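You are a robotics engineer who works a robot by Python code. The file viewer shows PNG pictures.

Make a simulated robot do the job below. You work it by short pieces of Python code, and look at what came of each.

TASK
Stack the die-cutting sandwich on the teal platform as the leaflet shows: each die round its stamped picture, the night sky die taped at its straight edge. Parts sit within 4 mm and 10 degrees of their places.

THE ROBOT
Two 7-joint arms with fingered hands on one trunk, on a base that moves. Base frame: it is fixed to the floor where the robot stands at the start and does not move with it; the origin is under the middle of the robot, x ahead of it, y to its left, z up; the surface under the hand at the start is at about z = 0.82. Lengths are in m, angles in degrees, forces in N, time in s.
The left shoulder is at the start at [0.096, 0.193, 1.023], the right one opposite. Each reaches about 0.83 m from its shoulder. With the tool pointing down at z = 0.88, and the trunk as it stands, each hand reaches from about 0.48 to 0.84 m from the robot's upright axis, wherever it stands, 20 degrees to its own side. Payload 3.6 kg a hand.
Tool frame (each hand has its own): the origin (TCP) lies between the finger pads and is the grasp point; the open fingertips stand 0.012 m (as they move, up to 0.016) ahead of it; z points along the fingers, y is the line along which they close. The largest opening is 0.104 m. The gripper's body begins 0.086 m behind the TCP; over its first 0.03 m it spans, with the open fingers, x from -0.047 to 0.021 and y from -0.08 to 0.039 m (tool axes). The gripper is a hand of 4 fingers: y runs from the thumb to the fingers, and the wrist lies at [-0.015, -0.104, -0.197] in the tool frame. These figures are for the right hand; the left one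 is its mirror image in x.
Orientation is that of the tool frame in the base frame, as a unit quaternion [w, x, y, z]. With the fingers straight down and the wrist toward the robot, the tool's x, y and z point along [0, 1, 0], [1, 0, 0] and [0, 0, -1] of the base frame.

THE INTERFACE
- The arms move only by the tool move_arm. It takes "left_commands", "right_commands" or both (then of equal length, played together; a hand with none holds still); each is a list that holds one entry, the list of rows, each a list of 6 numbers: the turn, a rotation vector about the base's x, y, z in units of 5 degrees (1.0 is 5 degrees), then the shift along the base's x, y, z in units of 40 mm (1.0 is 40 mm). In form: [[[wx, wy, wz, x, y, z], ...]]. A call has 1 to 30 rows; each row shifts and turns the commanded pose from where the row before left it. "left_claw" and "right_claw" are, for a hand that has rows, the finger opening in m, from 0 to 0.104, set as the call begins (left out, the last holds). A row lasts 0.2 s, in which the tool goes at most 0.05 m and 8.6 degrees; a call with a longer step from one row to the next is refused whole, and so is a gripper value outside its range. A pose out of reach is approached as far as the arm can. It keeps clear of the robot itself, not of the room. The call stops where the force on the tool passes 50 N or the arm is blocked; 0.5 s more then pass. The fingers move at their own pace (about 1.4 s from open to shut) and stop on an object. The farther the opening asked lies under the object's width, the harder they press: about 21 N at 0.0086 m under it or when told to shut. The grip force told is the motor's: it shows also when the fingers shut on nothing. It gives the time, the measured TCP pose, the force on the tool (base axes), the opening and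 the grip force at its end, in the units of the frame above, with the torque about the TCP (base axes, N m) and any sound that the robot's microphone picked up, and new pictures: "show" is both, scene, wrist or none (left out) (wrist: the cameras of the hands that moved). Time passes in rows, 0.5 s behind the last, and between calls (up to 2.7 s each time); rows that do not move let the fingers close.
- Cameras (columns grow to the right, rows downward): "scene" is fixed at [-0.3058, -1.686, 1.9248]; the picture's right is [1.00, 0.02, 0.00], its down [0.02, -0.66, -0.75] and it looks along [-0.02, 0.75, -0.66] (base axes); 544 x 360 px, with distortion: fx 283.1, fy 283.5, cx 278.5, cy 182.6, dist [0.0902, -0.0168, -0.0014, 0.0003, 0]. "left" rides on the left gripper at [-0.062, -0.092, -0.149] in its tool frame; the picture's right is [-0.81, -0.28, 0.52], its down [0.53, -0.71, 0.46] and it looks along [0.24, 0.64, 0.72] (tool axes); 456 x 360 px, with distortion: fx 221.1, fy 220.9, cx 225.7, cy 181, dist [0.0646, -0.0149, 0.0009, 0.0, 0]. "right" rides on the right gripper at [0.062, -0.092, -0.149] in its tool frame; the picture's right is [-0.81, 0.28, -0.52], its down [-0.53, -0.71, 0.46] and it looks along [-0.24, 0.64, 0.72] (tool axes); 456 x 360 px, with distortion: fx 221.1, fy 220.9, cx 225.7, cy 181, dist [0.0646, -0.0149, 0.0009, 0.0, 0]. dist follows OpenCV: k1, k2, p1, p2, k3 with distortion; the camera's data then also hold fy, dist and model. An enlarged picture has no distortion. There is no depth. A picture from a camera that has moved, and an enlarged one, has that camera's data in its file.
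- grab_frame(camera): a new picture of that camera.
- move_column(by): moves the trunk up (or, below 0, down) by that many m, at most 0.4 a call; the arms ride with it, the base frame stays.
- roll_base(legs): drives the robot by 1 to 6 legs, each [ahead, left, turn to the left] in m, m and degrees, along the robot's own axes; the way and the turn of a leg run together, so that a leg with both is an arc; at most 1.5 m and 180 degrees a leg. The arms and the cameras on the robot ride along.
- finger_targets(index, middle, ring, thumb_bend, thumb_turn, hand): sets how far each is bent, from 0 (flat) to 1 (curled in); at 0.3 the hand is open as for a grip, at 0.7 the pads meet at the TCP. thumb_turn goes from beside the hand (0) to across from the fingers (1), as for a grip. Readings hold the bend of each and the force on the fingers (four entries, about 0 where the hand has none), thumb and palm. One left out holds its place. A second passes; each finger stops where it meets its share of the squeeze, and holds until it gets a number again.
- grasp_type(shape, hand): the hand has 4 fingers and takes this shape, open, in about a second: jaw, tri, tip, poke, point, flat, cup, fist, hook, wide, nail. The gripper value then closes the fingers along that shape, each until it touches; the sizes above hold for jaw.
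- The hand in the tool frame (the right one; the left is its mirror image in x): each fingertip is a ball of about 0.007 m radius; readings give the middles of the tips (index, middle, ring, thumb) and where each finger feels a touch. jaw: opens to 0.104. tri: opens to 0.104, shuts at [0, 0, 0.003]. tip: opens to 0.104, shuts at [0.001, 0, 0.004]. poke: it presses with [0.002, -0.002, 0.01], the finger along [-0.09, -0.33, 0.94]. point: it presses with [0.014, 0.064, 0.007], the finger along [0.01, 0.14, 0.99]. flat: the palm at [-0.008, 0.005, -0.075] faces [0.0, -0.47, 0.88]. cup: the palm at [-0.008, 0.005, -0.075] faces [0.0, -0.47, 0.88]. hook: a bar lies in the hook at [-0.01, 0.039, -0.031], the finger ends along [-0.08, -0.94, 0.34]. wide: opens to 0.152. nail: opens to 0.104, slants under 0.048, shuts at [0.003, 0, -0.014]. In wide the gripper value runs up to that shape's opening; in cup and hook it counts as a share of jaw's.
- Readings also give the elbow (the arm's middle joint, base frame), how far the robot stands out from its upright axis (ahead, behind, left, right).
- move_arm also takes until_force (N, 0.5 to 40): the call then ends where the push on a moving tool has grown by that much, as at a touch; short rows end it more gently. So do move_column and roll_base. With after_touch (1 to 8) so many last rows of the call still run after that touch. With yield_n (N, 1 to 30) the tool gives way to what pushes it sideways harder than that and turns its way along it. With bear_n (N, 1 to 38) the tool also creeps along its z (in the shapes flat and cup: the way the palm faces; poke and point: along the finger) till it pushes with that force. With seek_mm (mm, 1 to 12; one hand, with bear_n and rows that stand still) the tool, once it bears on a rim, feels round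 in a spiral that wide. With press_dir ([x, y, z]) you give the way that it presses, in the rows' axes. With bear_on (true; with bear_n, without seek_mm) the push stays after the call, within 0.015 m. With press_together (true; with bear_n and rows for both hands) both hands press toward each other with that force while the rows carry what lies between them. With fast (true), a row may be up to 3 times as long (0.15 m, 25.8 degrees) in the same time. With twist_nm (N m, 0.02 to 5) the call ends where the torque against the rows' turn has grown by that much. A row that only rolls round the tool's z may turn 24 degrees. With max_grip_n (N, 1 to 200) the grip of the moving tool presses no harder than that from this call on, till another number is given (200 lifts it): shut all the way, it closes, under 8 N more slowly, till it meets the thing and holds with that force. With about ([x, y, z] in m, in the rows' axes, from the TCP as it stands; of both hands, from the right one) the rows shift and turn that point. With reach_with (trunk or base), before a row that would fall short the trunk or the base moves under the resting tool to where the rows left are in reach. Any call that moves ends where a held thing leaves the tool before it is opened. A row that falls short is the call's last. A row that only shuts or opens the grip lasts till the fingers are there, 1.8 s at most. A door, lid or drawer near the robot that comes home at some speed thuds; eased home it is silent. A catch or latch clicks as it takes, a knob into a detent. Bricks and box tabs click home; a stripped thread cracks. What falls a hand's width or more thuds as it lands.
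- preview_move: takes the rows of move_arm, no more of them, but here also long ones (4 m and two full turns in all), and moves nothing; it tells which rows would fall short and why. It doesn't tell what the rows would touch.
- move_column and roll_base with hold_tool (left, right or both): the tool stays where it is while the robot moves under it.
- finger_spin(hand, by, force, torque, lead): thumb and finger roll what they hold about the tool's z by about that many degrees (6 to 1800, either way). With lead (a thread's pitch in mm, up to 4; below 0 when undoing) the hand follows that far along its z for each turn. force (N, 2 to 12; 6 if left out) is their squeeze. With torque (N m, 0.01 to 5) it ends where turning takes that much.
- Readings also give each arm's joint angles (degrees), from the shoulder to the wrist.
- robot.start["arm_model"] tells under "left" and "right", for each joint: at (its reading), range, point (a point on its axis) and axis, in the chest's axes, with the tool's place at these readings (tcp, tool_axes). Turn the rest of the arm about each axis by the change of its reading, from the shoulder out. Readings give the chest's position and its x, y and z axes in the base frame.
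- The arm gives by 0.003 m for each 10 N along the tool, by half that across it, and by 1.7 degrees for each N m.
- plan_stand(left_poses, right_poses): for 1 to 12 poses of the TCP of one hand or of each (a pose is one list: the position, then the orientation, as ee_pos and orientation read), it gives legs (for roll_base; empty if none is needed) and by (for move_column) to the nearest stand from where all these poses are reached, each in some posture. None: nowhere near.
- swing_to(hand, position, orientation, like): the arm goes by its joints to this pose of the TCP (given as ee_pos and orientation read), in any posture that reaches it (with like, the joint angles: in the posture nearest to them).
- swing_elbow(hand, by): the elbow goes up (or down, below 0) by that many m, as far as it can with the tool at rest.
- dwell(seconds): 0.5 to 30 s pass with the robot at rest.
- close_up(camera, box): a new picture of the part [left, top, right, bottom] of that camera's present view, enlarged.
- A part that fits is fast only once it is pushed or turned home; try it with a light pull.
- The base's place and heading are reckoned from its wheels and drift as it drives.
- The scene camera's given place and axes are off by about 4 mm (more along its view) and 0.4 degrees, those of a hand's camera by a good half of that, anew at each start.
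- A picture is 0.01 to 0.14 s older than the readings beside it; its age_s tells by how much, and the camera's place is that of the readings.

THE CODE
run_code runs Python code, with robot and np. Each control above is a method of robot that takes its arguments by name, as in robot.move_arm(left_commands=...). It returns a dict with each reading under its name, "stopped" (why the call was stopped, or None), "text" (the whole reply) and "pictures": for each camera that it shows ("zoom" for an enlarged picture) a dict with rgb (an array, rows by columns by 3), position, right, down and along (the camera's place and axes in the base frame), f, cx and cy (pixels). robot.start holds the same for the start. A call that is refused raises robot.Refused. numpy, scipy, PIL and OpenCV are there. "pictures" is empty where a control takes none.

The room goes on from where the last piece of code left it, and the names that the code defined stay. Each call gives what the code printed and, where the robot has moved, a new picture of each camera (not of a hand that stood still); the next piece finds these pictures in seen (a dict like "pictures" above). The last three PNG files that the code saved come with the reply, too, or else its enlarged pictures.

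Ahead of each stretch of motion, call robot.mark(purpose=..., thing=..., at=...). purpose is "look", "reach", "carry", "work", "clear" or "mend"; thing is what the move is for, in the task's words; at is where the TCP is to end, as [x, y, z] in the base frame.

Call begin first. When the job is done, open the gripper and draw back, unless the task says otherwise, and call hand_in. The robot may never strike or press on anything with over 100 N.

Request:
begin()

```text
The code runs in /workdir/runs/start0.
clock: 0.0
left_ee_pos: [0.5703, 0.118, 1.0502]
left_orientation: [0.0, 0.707, 0.707, 0.0]
left_contact_force: [-0.1, -0.5, -0.1]
left_wrist_torque: [-0.03, 0.0, 0.0]
left_opening: 0.1037
left_finger_force: 0.1
left_shape: jaw
left_bend: [0.3, 0.3, 0.3, 0.3, 0.97]
left_finger forces: [0.0, 0.0, 0.0, 0.0, 0.0, 0.1]
left_fingertips: [[-0.0059, 0.0582, 0.0026], [0.0115, 0.0582, 0.0041], [0.0284, 0.0599, -0.0003], [0.0001, -0.0599, 0.0017]]
left_joint angles: [127.6, 28.5, -46.4, 98.4, 59.3, -115.2, 50.6]
left_elbow: [0.3813, 0.3243, 1.0469]
right_ee_pos: [0.3915, -0.266, 1.0531]
right_orientation: [0.0, 0.708, 0.707, 0.001]
right_contact_force: [-0.4, 0.4, 0.1]
right_wrist_torque: [0.0, -0.01, 0.01]
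right_opening: 0.1038
right_finger_force: 0.0
right_shape: jaw
right_bend: [0.3, 0.3, 0.3, 0.3, 0.97]
right_finger forces: [0.1, 0.0, 0.1, 0.0, 0.0, 0.0]
right_fingertips: [[0.006, 0.0579, 0.0035], [-0.0103, 0.0586, 0.0043], [-0.0283, 0.0597, 0.0003], [-0.0003, -0.0583, 0.0021]]
right_joint angles: [127.0, 68.6, -32.9, 129.3, -85.8, 115.2, -124.9]
right_elbow: [0.2234, -0.4772, 1.0467]
trunk travel left (down, up): [-0.25, 0.286]
robot x, y, heading: [0.0024, -0.0014, 0.0]
stands out: [0.646, 0.292, 0.4, 0.553]
chest position: [0.0792, 0.0005, 1.0344]
chest axes: [[0.8012, 0.0, -0.5984], [0.0, 1.0, 0.0], [0.5984, 0.0, 0.8012]]
at 0 s; pictures: scene, right, left
```

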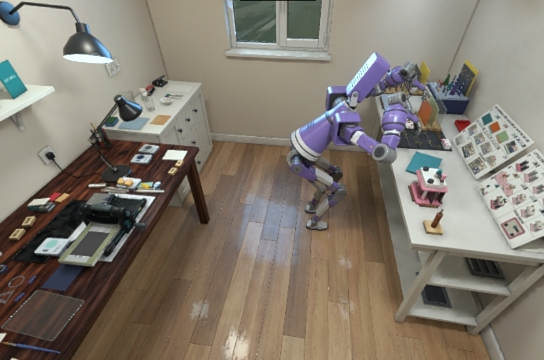

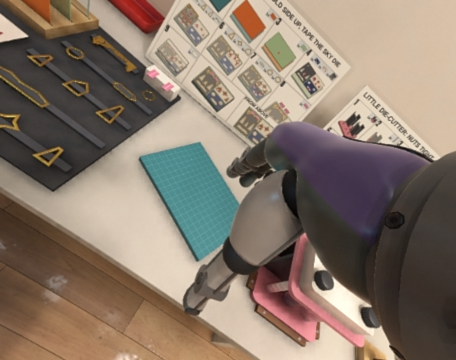

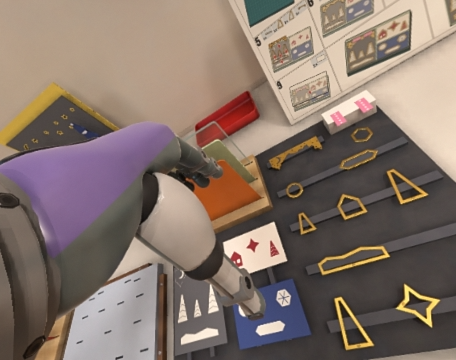

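```python
print(robot.start.keys())
for k,v in robot.start['pictures'].items():
    print(k,{a:(b if a!='rgb' else b.shape) for a,b in v.items()})
print(robot.start['arm_model'])
import os; print(os.getcwd(), os.listdir('.'))
r=robot.close_up(camera='right',box=[140,0,350,165])
print(r.keys()); print(r['text'])
z=r['pictures']['zoom']; print({a:(b if a!='rgb' else b.shape) for a,b in z.items()})
r2=robot.close_up(camera='scene',box=[440,95,544,195])
r3=robot.close_up(camera='left',box=[230,0,456,130])
```

```text
dict_keys(['stopped', 'text', 'clock', 'left_ee_pos', 'left_orientation', 'left_contact_force', 'left_wrist_torque', 'left_opening', 'left_finger_force', 'left_shape', 'left_bend', 'left_finger forces', 'left_fingertips', 'left_joint angles', 'left_elbow', 'right_ee_pos', 'right_orientation', 'right_contact_force', 'right_wrist_torque', 'right_opening', 'right_finger_force', 'right_shape', 'right_bend', 'right_finger forces', 'right_fingertips', 'right_joint angles', 'right_elbow', 'trunk travel left (down, up)', 'robot x, y, heading', 'stands out', 'chest position', 'chest axes', 'pictures', 'arm_model'])
scene {'position': array([-0.3058, -1.686 ,  1.9248]), 'right': array([0.9997, 0.0233, 0.    ]), 'down': array([ 0.0154, -0.6631, -0.7484]), 'along': array([-0.0174,  0.7482, -0.6633]), 'f': 283.1, 'cx': 278.5, 'cy': 182.6, 'fy': 283.5, 'dist': array([ 0.0902, -0.0168, -0.0014,  0.0003,  0.    ]), 'model': 'radial', 'age_s': 0.105, 'rgb': (360, 544, 3)}
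right {'position': array([ 0.2994, -0.2043,  1.2032]), 'right': array([ 0.2754, -0.8104,  0.5172]), 'down': array([-0.7129, -0.5331, -0.4557]), 'along': array([ 0.6449, -0.2432, -0.7245]), 'f': 221.1, 'cx': 225.7, 'cy': 181.0, 'fy': 220.9, 'dist': array([ 0.0646, -0.0149,  0.0009,  0.    ,  0.    ]), 'model': 'radial', 'age_s': 0.021, 'rgb': (360, 456, 3)}
left {'position': array([0.4757, 0.0543, 1.1999]), 'right': array([-0.2759, -0.8101, -0.5173]), 'down': array([-0.7129,  0.5335, -0.4552]), 'along': array([ 0.6447,  0.2432, -0.7246]), 'f': 221.1, 'cx': 225.7, 'cy': 181.0, 'fy': 220.9, 'dist': array([ 0.0646, -0.0149,  0.0009,  0.    ,  0.    ]), 'model': 'radial', 'age_s': 0.042, 'rgb': (360, 456, 3)}
{'left': {'at': [127.57, 28.48, -46.37, 98.4, 59.32, -115.17, 50.58], 'range': [[-66.0, 170.0], [-23.0, 147.0], [-147.0, 147.0], [2.0, 144.0], [-164.0, 164.0], [-115.0, 115.0], [-172.0, 172.0]], 'point': [[0.02, 0.1246, 0.0], [0.02, 0.1926, 0.0], [0.0852, 0.2372, 0.0502], [0.2331, 0.3228, 0.1893], [0.2298, 0.2694, 0.2698], [0.1813, 0.1325, 0.4012], [0.2341, 0.1325, 0.3858]], 'axis': [[0.0, -1.0, 0.0], [-0.6097, 0.0, 0.7926], [-0.6967, -0.4768, -0.5359], [0.7021, -0.6065, -0.3732], [0.2474, 0.6991, -0.6708], [-0.2161, -0.6351, -0.7416], [-0.96, -0.0001, 0.2798]], 'slides': [False, False, False, False, False, False, False], 'tcp': [0.383, 0.1175, 0.3056], 'tool_axes': [[-0.0001, 1.0, -0.0001], [0.8013, 0.0001, 0.5983], [0.5983, 0.0, -0.8013]]}, 'right': {'at': [127.05, 68.63, -32.87, 129.26, -85.81, 115.16, -124.9], 'range': [[-66.0, 170.0], [-23.0, 147.0], [-147.0, 147.0], [2.0, 144.0], [-164.0, 164.0], [-115.0, 115.0], [-172.0, 172.0]], 'point': [[0.02, -0.1246, 0.0], [0.02, -0.1926, 0.0], [0.0472, -0.2798, 0.0205], [0.1077, -0.4774, 0.0969], [0.0881, -0.4264, 0.1766], [0.0365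, -0.281, 0.2972], [0.0893, -0.281, 0.2819]], 'axis': [[0.0, -1.0, 0.0], [0.6025, 0.0, -0.7981], [0.2908, -0.9313, 0.2195], [-0.9513, -0.306, -0.0381], [-0.2635, 0.7424, 0.6159], [-0.2293, 0.572, -0.7876], [0.9601, 0.0, -0.2795]], 'slides': [False, False, False, False, False, False, False], 'tcp': [0.2382, -0.266, 0.2017], 'tool_axes': [[-0.0001, 1.0, -0.0002], [0.8011, 0.0002, 0.5986], [0.5986, -0.0001, -0.8011]]}}
/workdir/runs/start0 ['now.json', '.link', '.new', '.mark', '.shown', 'printed.txt', 'pics']
dict_keys(['stopped', 'text', '2.20 times; it has an f, cx and cy of its own', 'pictures'])
2.20 times; it has an f, cx and cy of its own
{'position': array([ 0.2994, -0.2043,  1.2032]), 'right': array([ 0.2754, -0.8104,  0.5172]), 'down': array([-0.7129, -0.5331, -0.4557]), 'along': array([ 0.6449, -0.2432, -0.7245]), 'f': 487.2, 'cx': 187.0, 'cy': 389.0, 'age_s': 0.021, 'rgb': (360, 456, 3)}
at 0 s; pictures: 002_zoom.png, 003_zoom.png, 004_zoom.png
```

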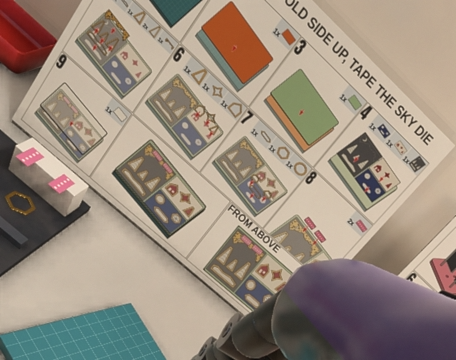

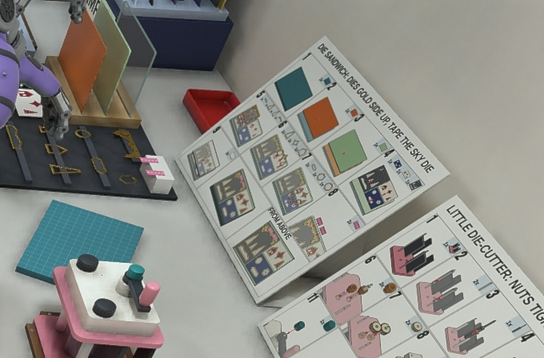

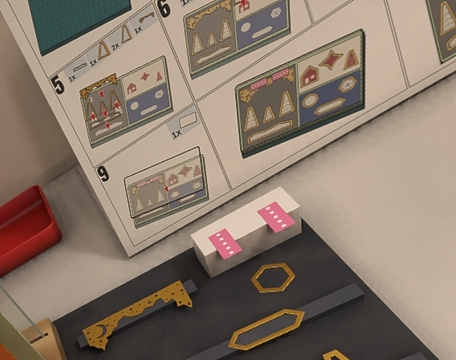

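```python
import cv2, pickle
from PIL import Image
def ray(p,u,v):
    if 'dist' in p and p.get('dist') is not None:
        K=np.array([[p['f'],0,p['cx']],[0,p.get('fy',p['f']),p['cy']],[0,0,1]])
        x,y=cv2.undistortPoints(np.array([[[u,v]]],float),K,np.array(p['dist']))[0,0]
    else:
        x=(u-p['cx'])/p['f']; y=(v-p['cy'])/p['f']
    d=x*p['right']+y*p['down']+p['along']
    return np.array(p['position'],float), d/np.linalg.norm(d)
def onz(p,u,v,z):
    o,d=ray(p,u,v); return o+d*(z-o[2])/d[2]
def proj(p,P):
    P=np.asarray(P,float); q=P-p['position']
    x=q@p['right']; y=q@p['down']; w=q@p['along']
    x=x/w; y=y/w
    if 'dist' in p and p.get('dist') is not None:
        k1,k2,p1,p2,k3=p['dist']; r2=x*x+y*y; f=1+k1*r2+k2*r2*r2+k3*r2**3
        x,y=x*f+2*p1*x*y+p2*(r2+2*x*x), y*f+p1*(r2+2*y*y)+2*p2*x*y
    return np.stack([p['f']*x+p['cx'],p.get('fy',p['f'])*y+p['cy']],-1), w
def tri(obs):
    A=np.zeros((3,3));b=np.zeros(3)
    for p,u,v in obs:
        o,d=ray(p,u,v); M=np.eye(3)-np.outer(d,d); A+=M; b+=M@o
    X=np.linalg.solve(A,b)
    return X,[np.round(proj(p,X)[0]-[u,v],1) for p,u,v in obs]
def tiles(cam,box,zoom=6):
    W,H=(544,360) if cam=='scene' else (456,360)
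    w,h=W/zoom,H/zoom
    nx=max(1,int(np.ceil((box[2]-box[0]-w)/(w*0.9)))+1); ny=max(1,int(np.ceil((box[3]-box[1]-h)/(h*0.9)))+1)
    out=[]
    for x in np.linspace(box[0],max(box[0],box[2]-w),nx):
        for y in np.linspace(box[1],max(box[1],box[3]-h),ny):
            x0=min(max(0,int(round(x))),int(W-np.ceil(w))); y0=min(max(0,int(round(y))),int(H-np.ceil(h)))
            out.append(robot.close_up(camera=cam,box=[x0,y0,x0+int(np.ceil(w)),y0+int(np.ceil(h))])['pictures']['zoom'])
    return out
def render(ps,O,U,V,w,h):
    # pixel (i,j) -> O + i*U + j*V
    jj,ii=np.mgrid[0:h,0:w]
    P=np.asarray(O)+ii[...,None]*np.asarray(U)+jj[...,None]*np.asarray(V)
    acc=np.zeros((h,w,3));ws=np.zeros((h,w))
    for p in ps:
        uv,d=proj(p,P); H,W=p['rgb'].shape[:2]
        m=np.minimum(np.minimum(uv[...,0],W-1-uv[...,0]),np.minimum(uv[...,1],H-1-uv[...,1]))
        m=np.clip(m,0,20)*(d>0)
        if m.max()<=0: continue
        im=cv2.remap(np.asarray(p['rgb']),uv[...,0].astype(np.float32),uv[...,1].astype(np.float32),cv2.INTER_CUBIC)
        acc+=im*m[...,None]; ws+=m
    return (acc/np.maximum(ws,1e-6)[...,None]).clip(0,255).astype(np.uint8)
def save(n,im): Image.fromarray(im).save(n)
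S0=robot.start['pictures']
TR0=tiles('right',[0,0,456,360]); TL0=tiles('left',[0,0,456,360]); TS0=tiles('scene',[380,50,544,260])
print(len(TR0),len(TL0),len(TS0), TR0[0]['f'])
def mosaic(ts,box,s,base):
    # undistorted pinhole mosaic in camera's pixel frame
    p=base; 
    O=p['position']+p['along']+p['right']*(box[0]-p['cx'])/p['f']+p['down']*(box[1]-p['cy'])/p['f']
    im=render(ts,O,p['right']/p['f']/s,p['down']/p['f']/s,int((box[2]-box[0])*s),int((box[3]-box[1])*s))
    q=dict(position=p['position'],right=p['right'],down=p['down'],along=p['along'],f=p['f']*s,cx=(p['cx']-box[0])*s,cy=(p['cy']-box[1])*s,rgb=im)
    return q
MR=mosaic(TR0,[0,0,456,360],3.5,S0['right']); save('mr.png',MR['rgb'])
ML=mosaic(TL0,[0,0,456,360],3.5,S0['left']); save('ml.png',ML['rgb'])
MS=mosaic(TS0,[370,50,544,260],6,S0['scene']); save('ms.png',MS['rgb'])
```

```text
49 49 8 1374.3
at 0 s; pictures: mr.png, ml.png, ms.png
```

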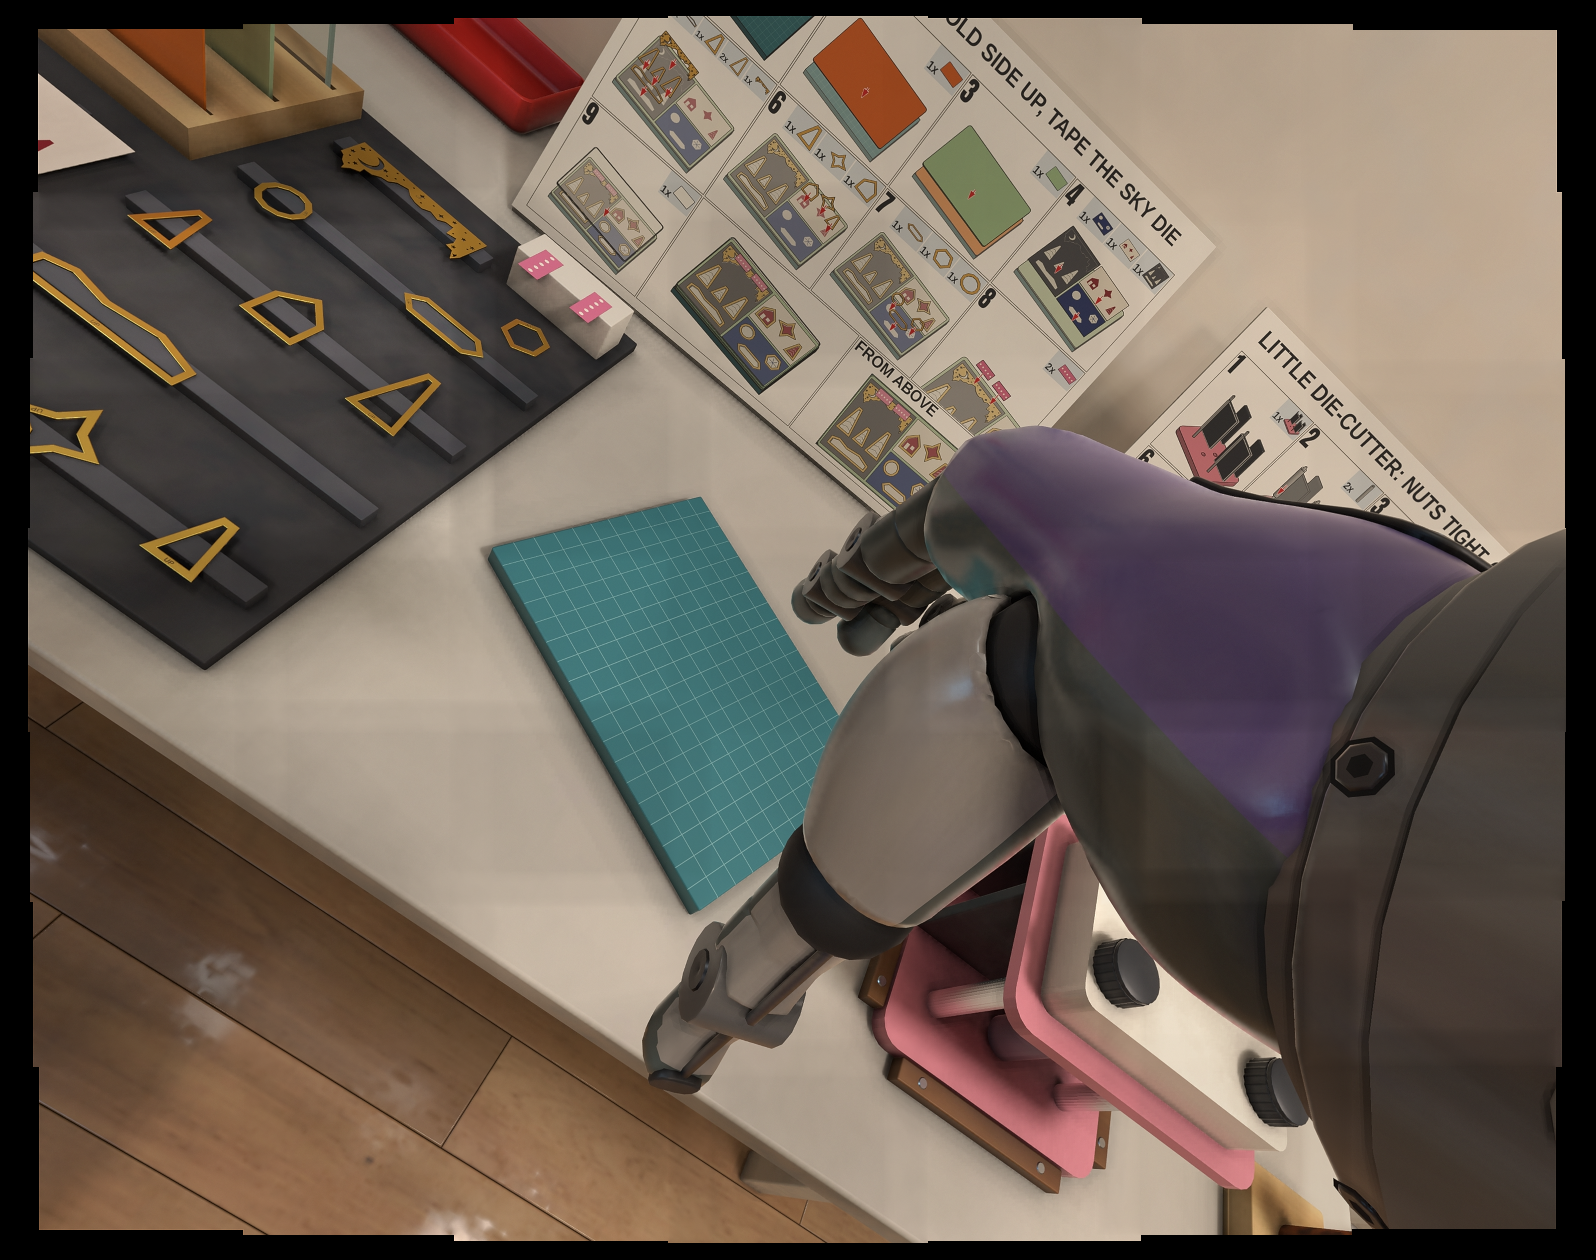

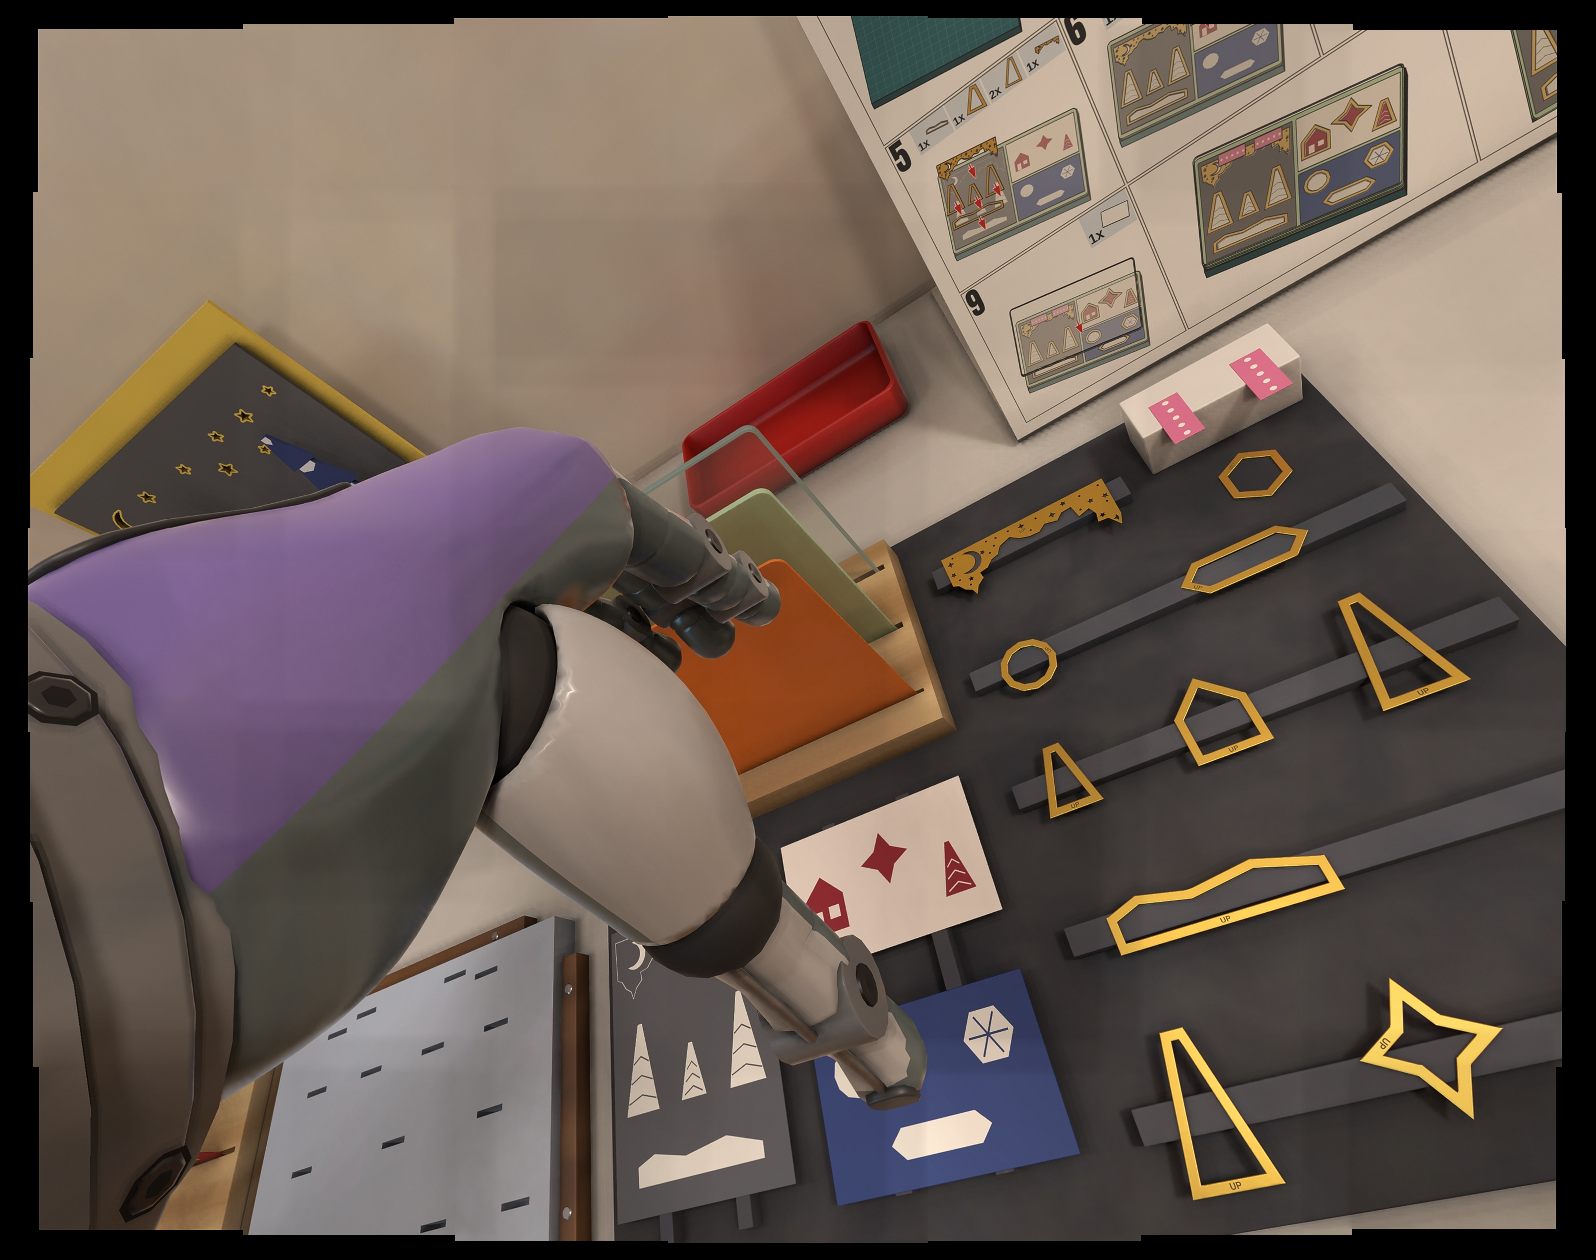

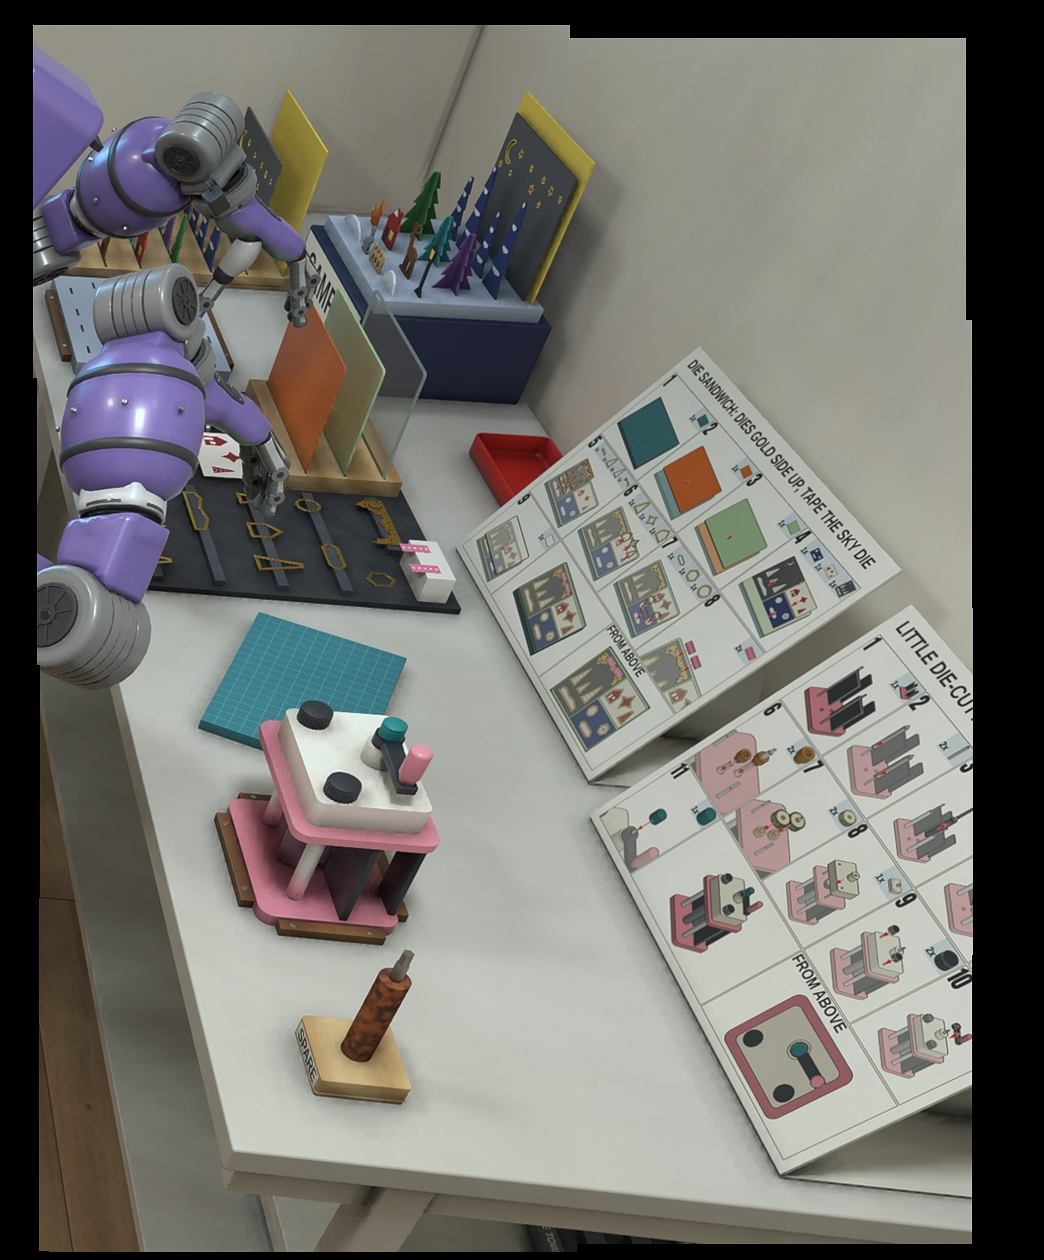

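```python
BL,e=tri([(MR,513,207),(MS,455,549),(ML,1018,440)]);print(BL,e)
TRc,e=tri([(MR,1217,246),(MS,901,573)]);print(TRc,e)
print('mat corner',tri([(MR,636,345),(MS,461,607)]))
print('plat corner',tri([(MR,489,550),(MS,260,613)]),tri([(MR,701,497),(MS,406,657)]),tri([(MR,692,908),(MS,198,724)]))
print('hex',tri([(MR,525,337),(ML,1255,474),(MS,381,578)]))
print('circle',tri([(MR,283,201),(ML,1029,664)]))
print('tree',tri([(MR,346,399),(ML,1384,711)]),tri([(MR,393,435),(ML,1470,679)]))
print('star',tri([(MR,98,463),(ML,1473,1118)]),tri([(MR,102,410),(ML,1502,1028)]))
print('cloud',tri([(MR,172,385),(ML,1345,888)]))
print('card',tri([(MR,134,152),(ML,1002,909)]))
print('rack',tri([(MR,190,128),(ML,943,710)]),tri([(MR,194,159),(ML,956,730)]))
print('tape block',tri([(MR,614,332),(ML,1301,358)]),tri([(MR,519,247),(ML,1140,440)]))
# plane: bottom edge along -y roughly
o,d=ray(MS,588,781); BR=o+d*(BL[2]-o[2])/d[2]; print(BR)
U=(BR-BL); Wd=np.linalg.norm(U);U/=Wd
V=(TRc-BR); V-=U*(V@U); Hd=np.linalg.norm(V); V/=Hd
print(Wd,Hd,U,V)
s=0.0003
O=BL+V*Hd
save('lf_r.png',render(TR0,O,U*s,-V*s,int(Wd/s),int(Hd/s)))
save('lf_l.png',render(TL0,O,U*s,-V*s,int(Wd/s),int(Hd/s)))
save('lf_s.png',render(TS0,O,U*s,-V*s,int(Wd/s),int(Hd/s)))
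LF=(O,U,V,Wd,Hd)
```

```text
[ 0.81680667 -0.00973362  0.84142145] [array([-8.5, -7.7]), array([5.9, 0.1]), array([10.7,  3.1])]
[ 0.91879231 -0.43061749  1.09224712] [array([ 2.1, -3.6]), array([-1.8,  2.5])]
mat corner (array([ 0.75702906, -0.14183488,  0.85226156]), [array([ 0.3, -0.7]), array([-0.5,  0.3])])
plat corner (array([ 0.54163785, -0.15235419,  0.8507464 ]), [array([-4.9,  6.4]), array([ 3.8, -1.6])]) (array([ 0.66439713, -0.23223137,  0.85274842]), [array([-1.7,  2.9]), array([ 1.8, -1.3])]) (array([ 0.42910066, -0.32903694,  0.83665333]), [array([-9.6, 13.1]), array([ 7.9, -1.4])])
hex (array([ 0.70381936, -0.080717  ,  0.84688393]), [array([-9. , -7.1]), array([14. ,  4.8]), array([6.5, 0.9])])
circle (array([0.6885981 , 0.05987934, 0.83844175]), [array([-0.2, -0. ]), array([-0. , -0.1])])
tree (array([ 0.58777625, -0.0464202 ,  0.83997706]), [array([-1.4,  0.4]), array([-0. , -1.8])]) (array([ 0.58322623, -0.07599462,  0.84157858]), [array([-1.1,  0.4]), array([ 0. , -1.4])])
star (array([0.47643347, 0.00961302, 0.83290258]), [array([-48.4,   3. ]), array([  0.9, -52.4])]) (array([ 0.48633521, -0.00191516,  0.87036354]), [array([-17.1,   1.9]), array([ -1.2, -19.4])])
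cloud (array([0.53791167, 0.00678799, 0.84018736]), [array([-2.7,  0.5]), array([-0.1, -2.9])])
card (array([0.59537817, 0.10163802, 0.87632522]), [array([-78.9, -11.6]), array([ 17.9, -66.6])])
rack (array([0.6840224 , 0.10924884, 0.84910296]), [array([ 1.4, -0.3]), array([-0. ,  1.5])]) (array([0.68354362, 0.11002934, 0.82909217]), [array([-3.1,  0.5]), array([ 0. , -2.9])])
tape block (array([ 0.74566249, -0.12725601,  0.85870916]), [array([ 0.3, -0.2]), array([0.1, 0.5])]) (array([ 0.75671607, -0.04904576,  0.86017543]), [array([-0.3,  0.1]), array([-0. , -0.5])])
[ 0.7689598  -0.41686164  0.84142145]
0.4099299264593266 0.29246859255287405 [-0.11671962 -0.99316491  0.        ] [ 0.51077579 -0.06002785  0.85761574]
at 0 s; pictures: lf_r.png, lf_l.png, lf_s.png
```

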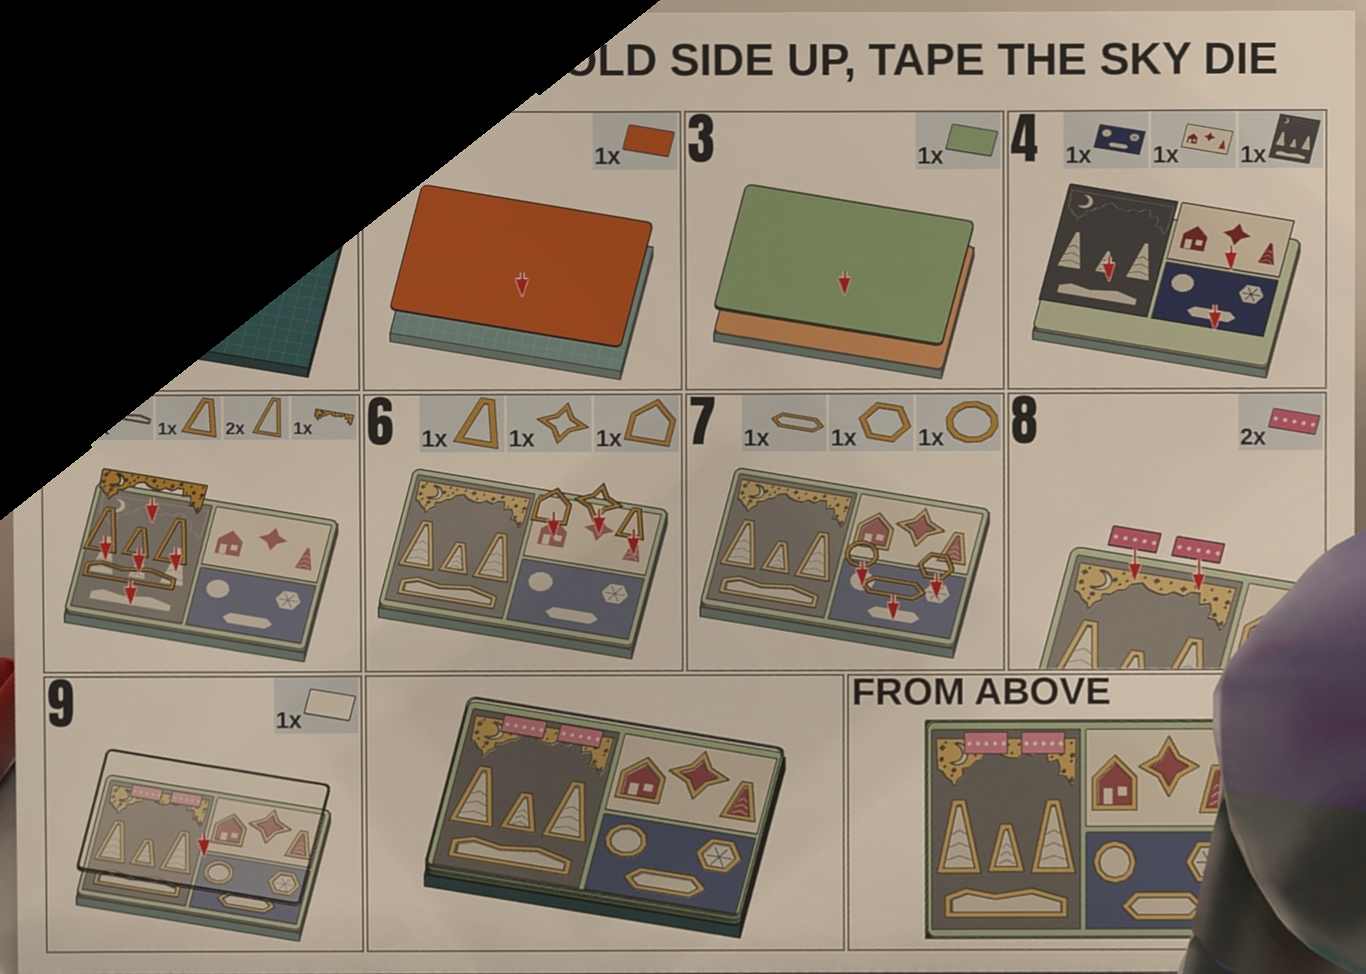

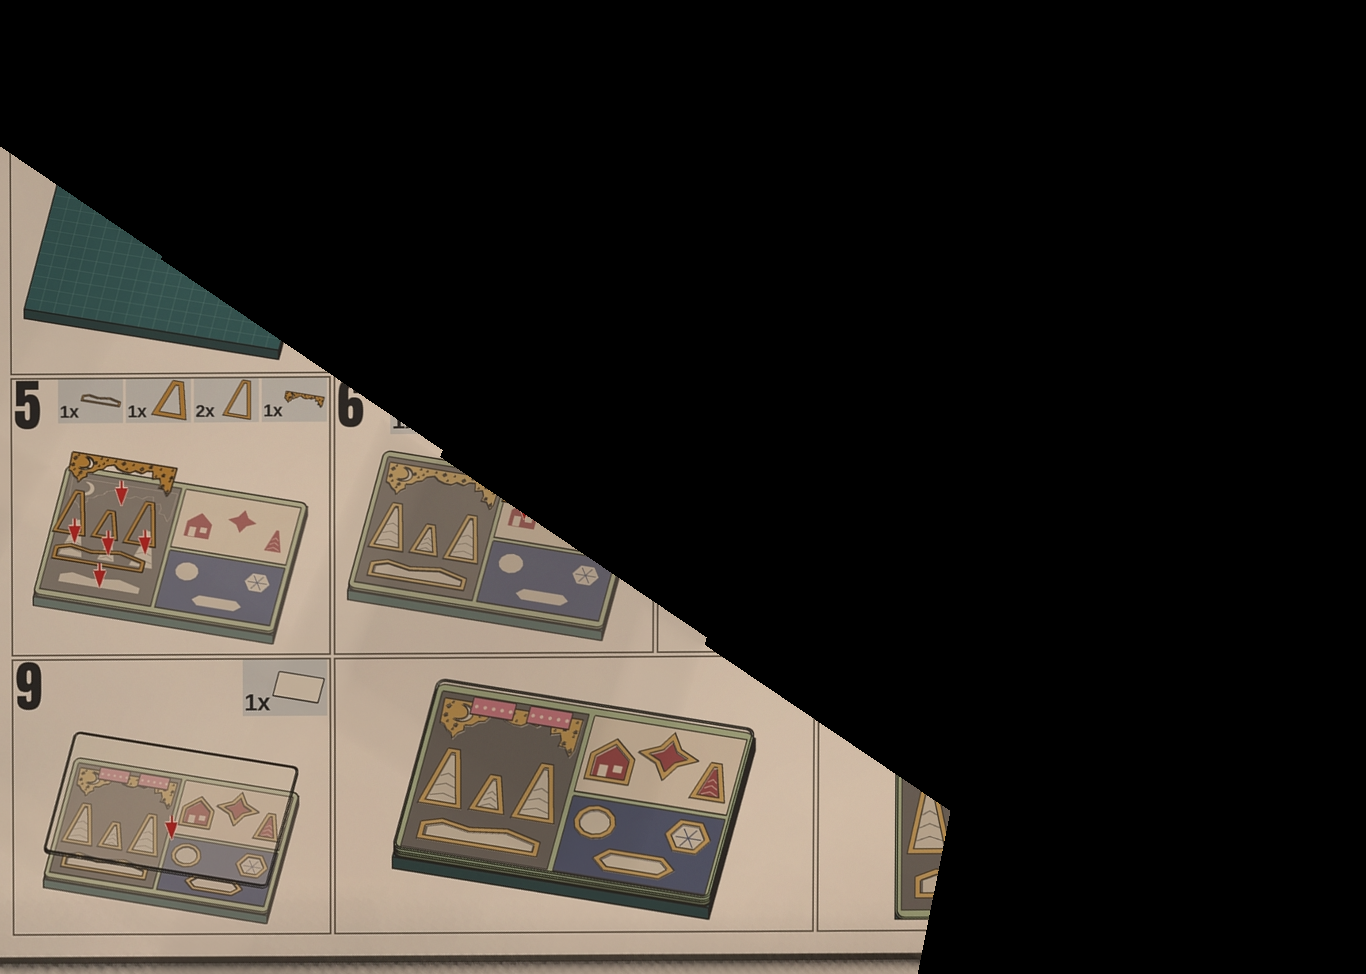

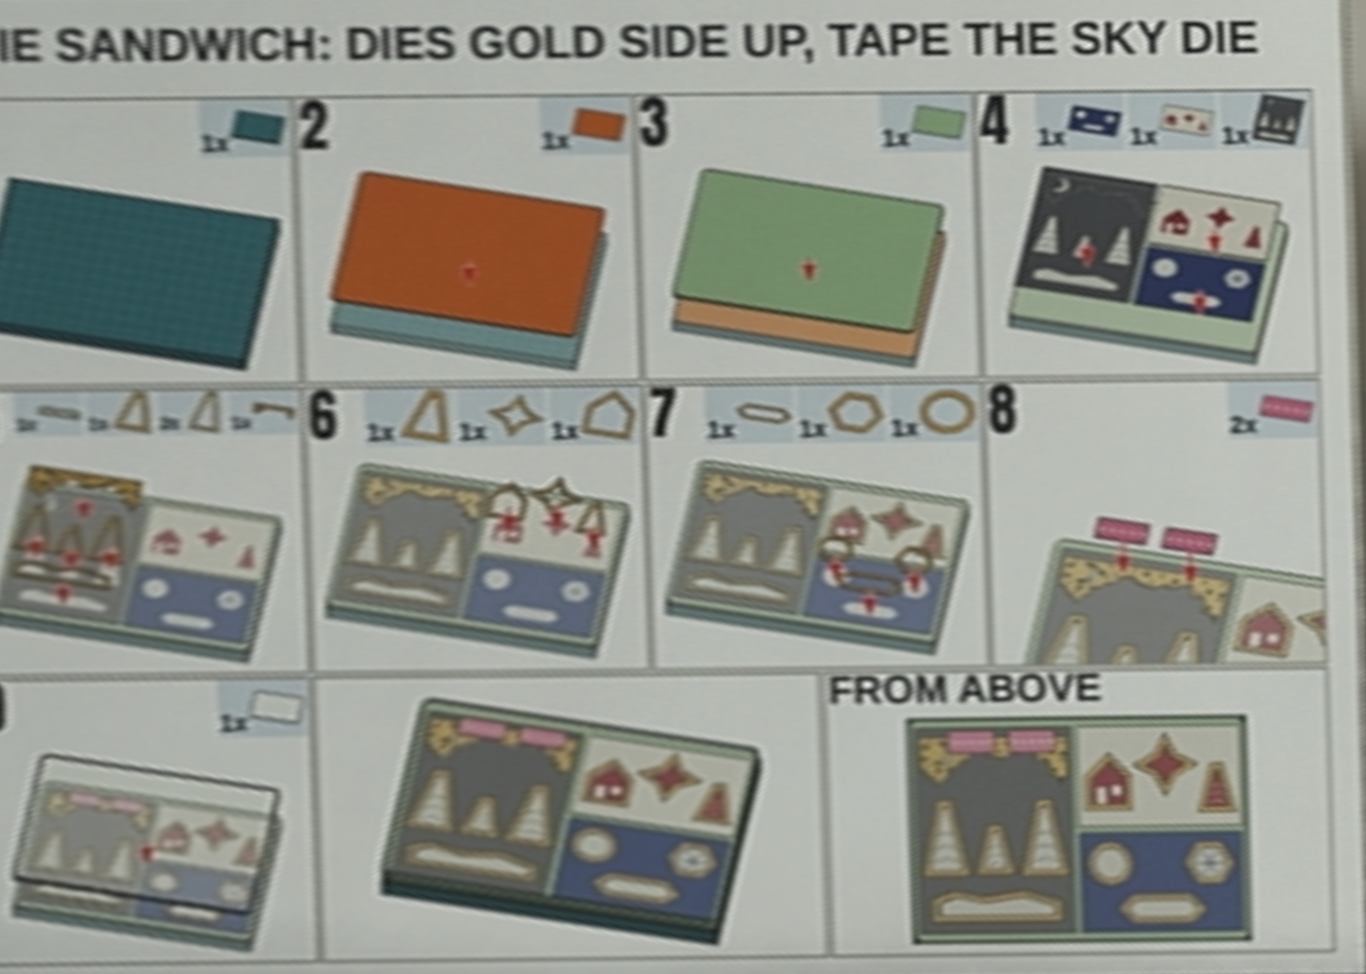

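```python
def top(ps,x0,x1,y0,y1,z,s,name=None,grid=0.05):
    # image up = +x, image right = -y
    w=int((y1-y0)/s);h=int((x1-x0)/s)
    im=render(ps,[x1,y1,z],[0,-s,0],[-s,0,0],w,h).copy()
    if grid:
        for x in np.arange(np.ceil(x0/grid)*grid,x1,grid):
            j=int(round((x1-x)/s)); cv2.line(im,(0,j),(12,j),(255,255,0),1); cv2.putText(im,'%.3f'%x,(14,j+4),0,0.4,(255,255,0),1)
        for y in np.arange(np.ceil(y0/grid)*grid,y1,grid):
            i=int(round((y1-y)/s)); cv2.line(im,(i,0),(i,12),(255,255,0),1); cv2.putText(im,'%.3f'%y,(i-18,24),0,0.4,(255,255,0),1)
    if name: save(name,im)
    return im
top(TL0,0.40,0.85,-0.2,0.45,0.84,0.0004,'tl.png');
top(TR0,0.35,0.85,-0.55,0.15,0.84,0.0004,'tr.png');
top(TS0,0.3,1.0,-0.9,0.7,0.825,0.001,'ts.png');
```

```text
at 0 s; pictures: tl.png, tr.png, ts.png
```

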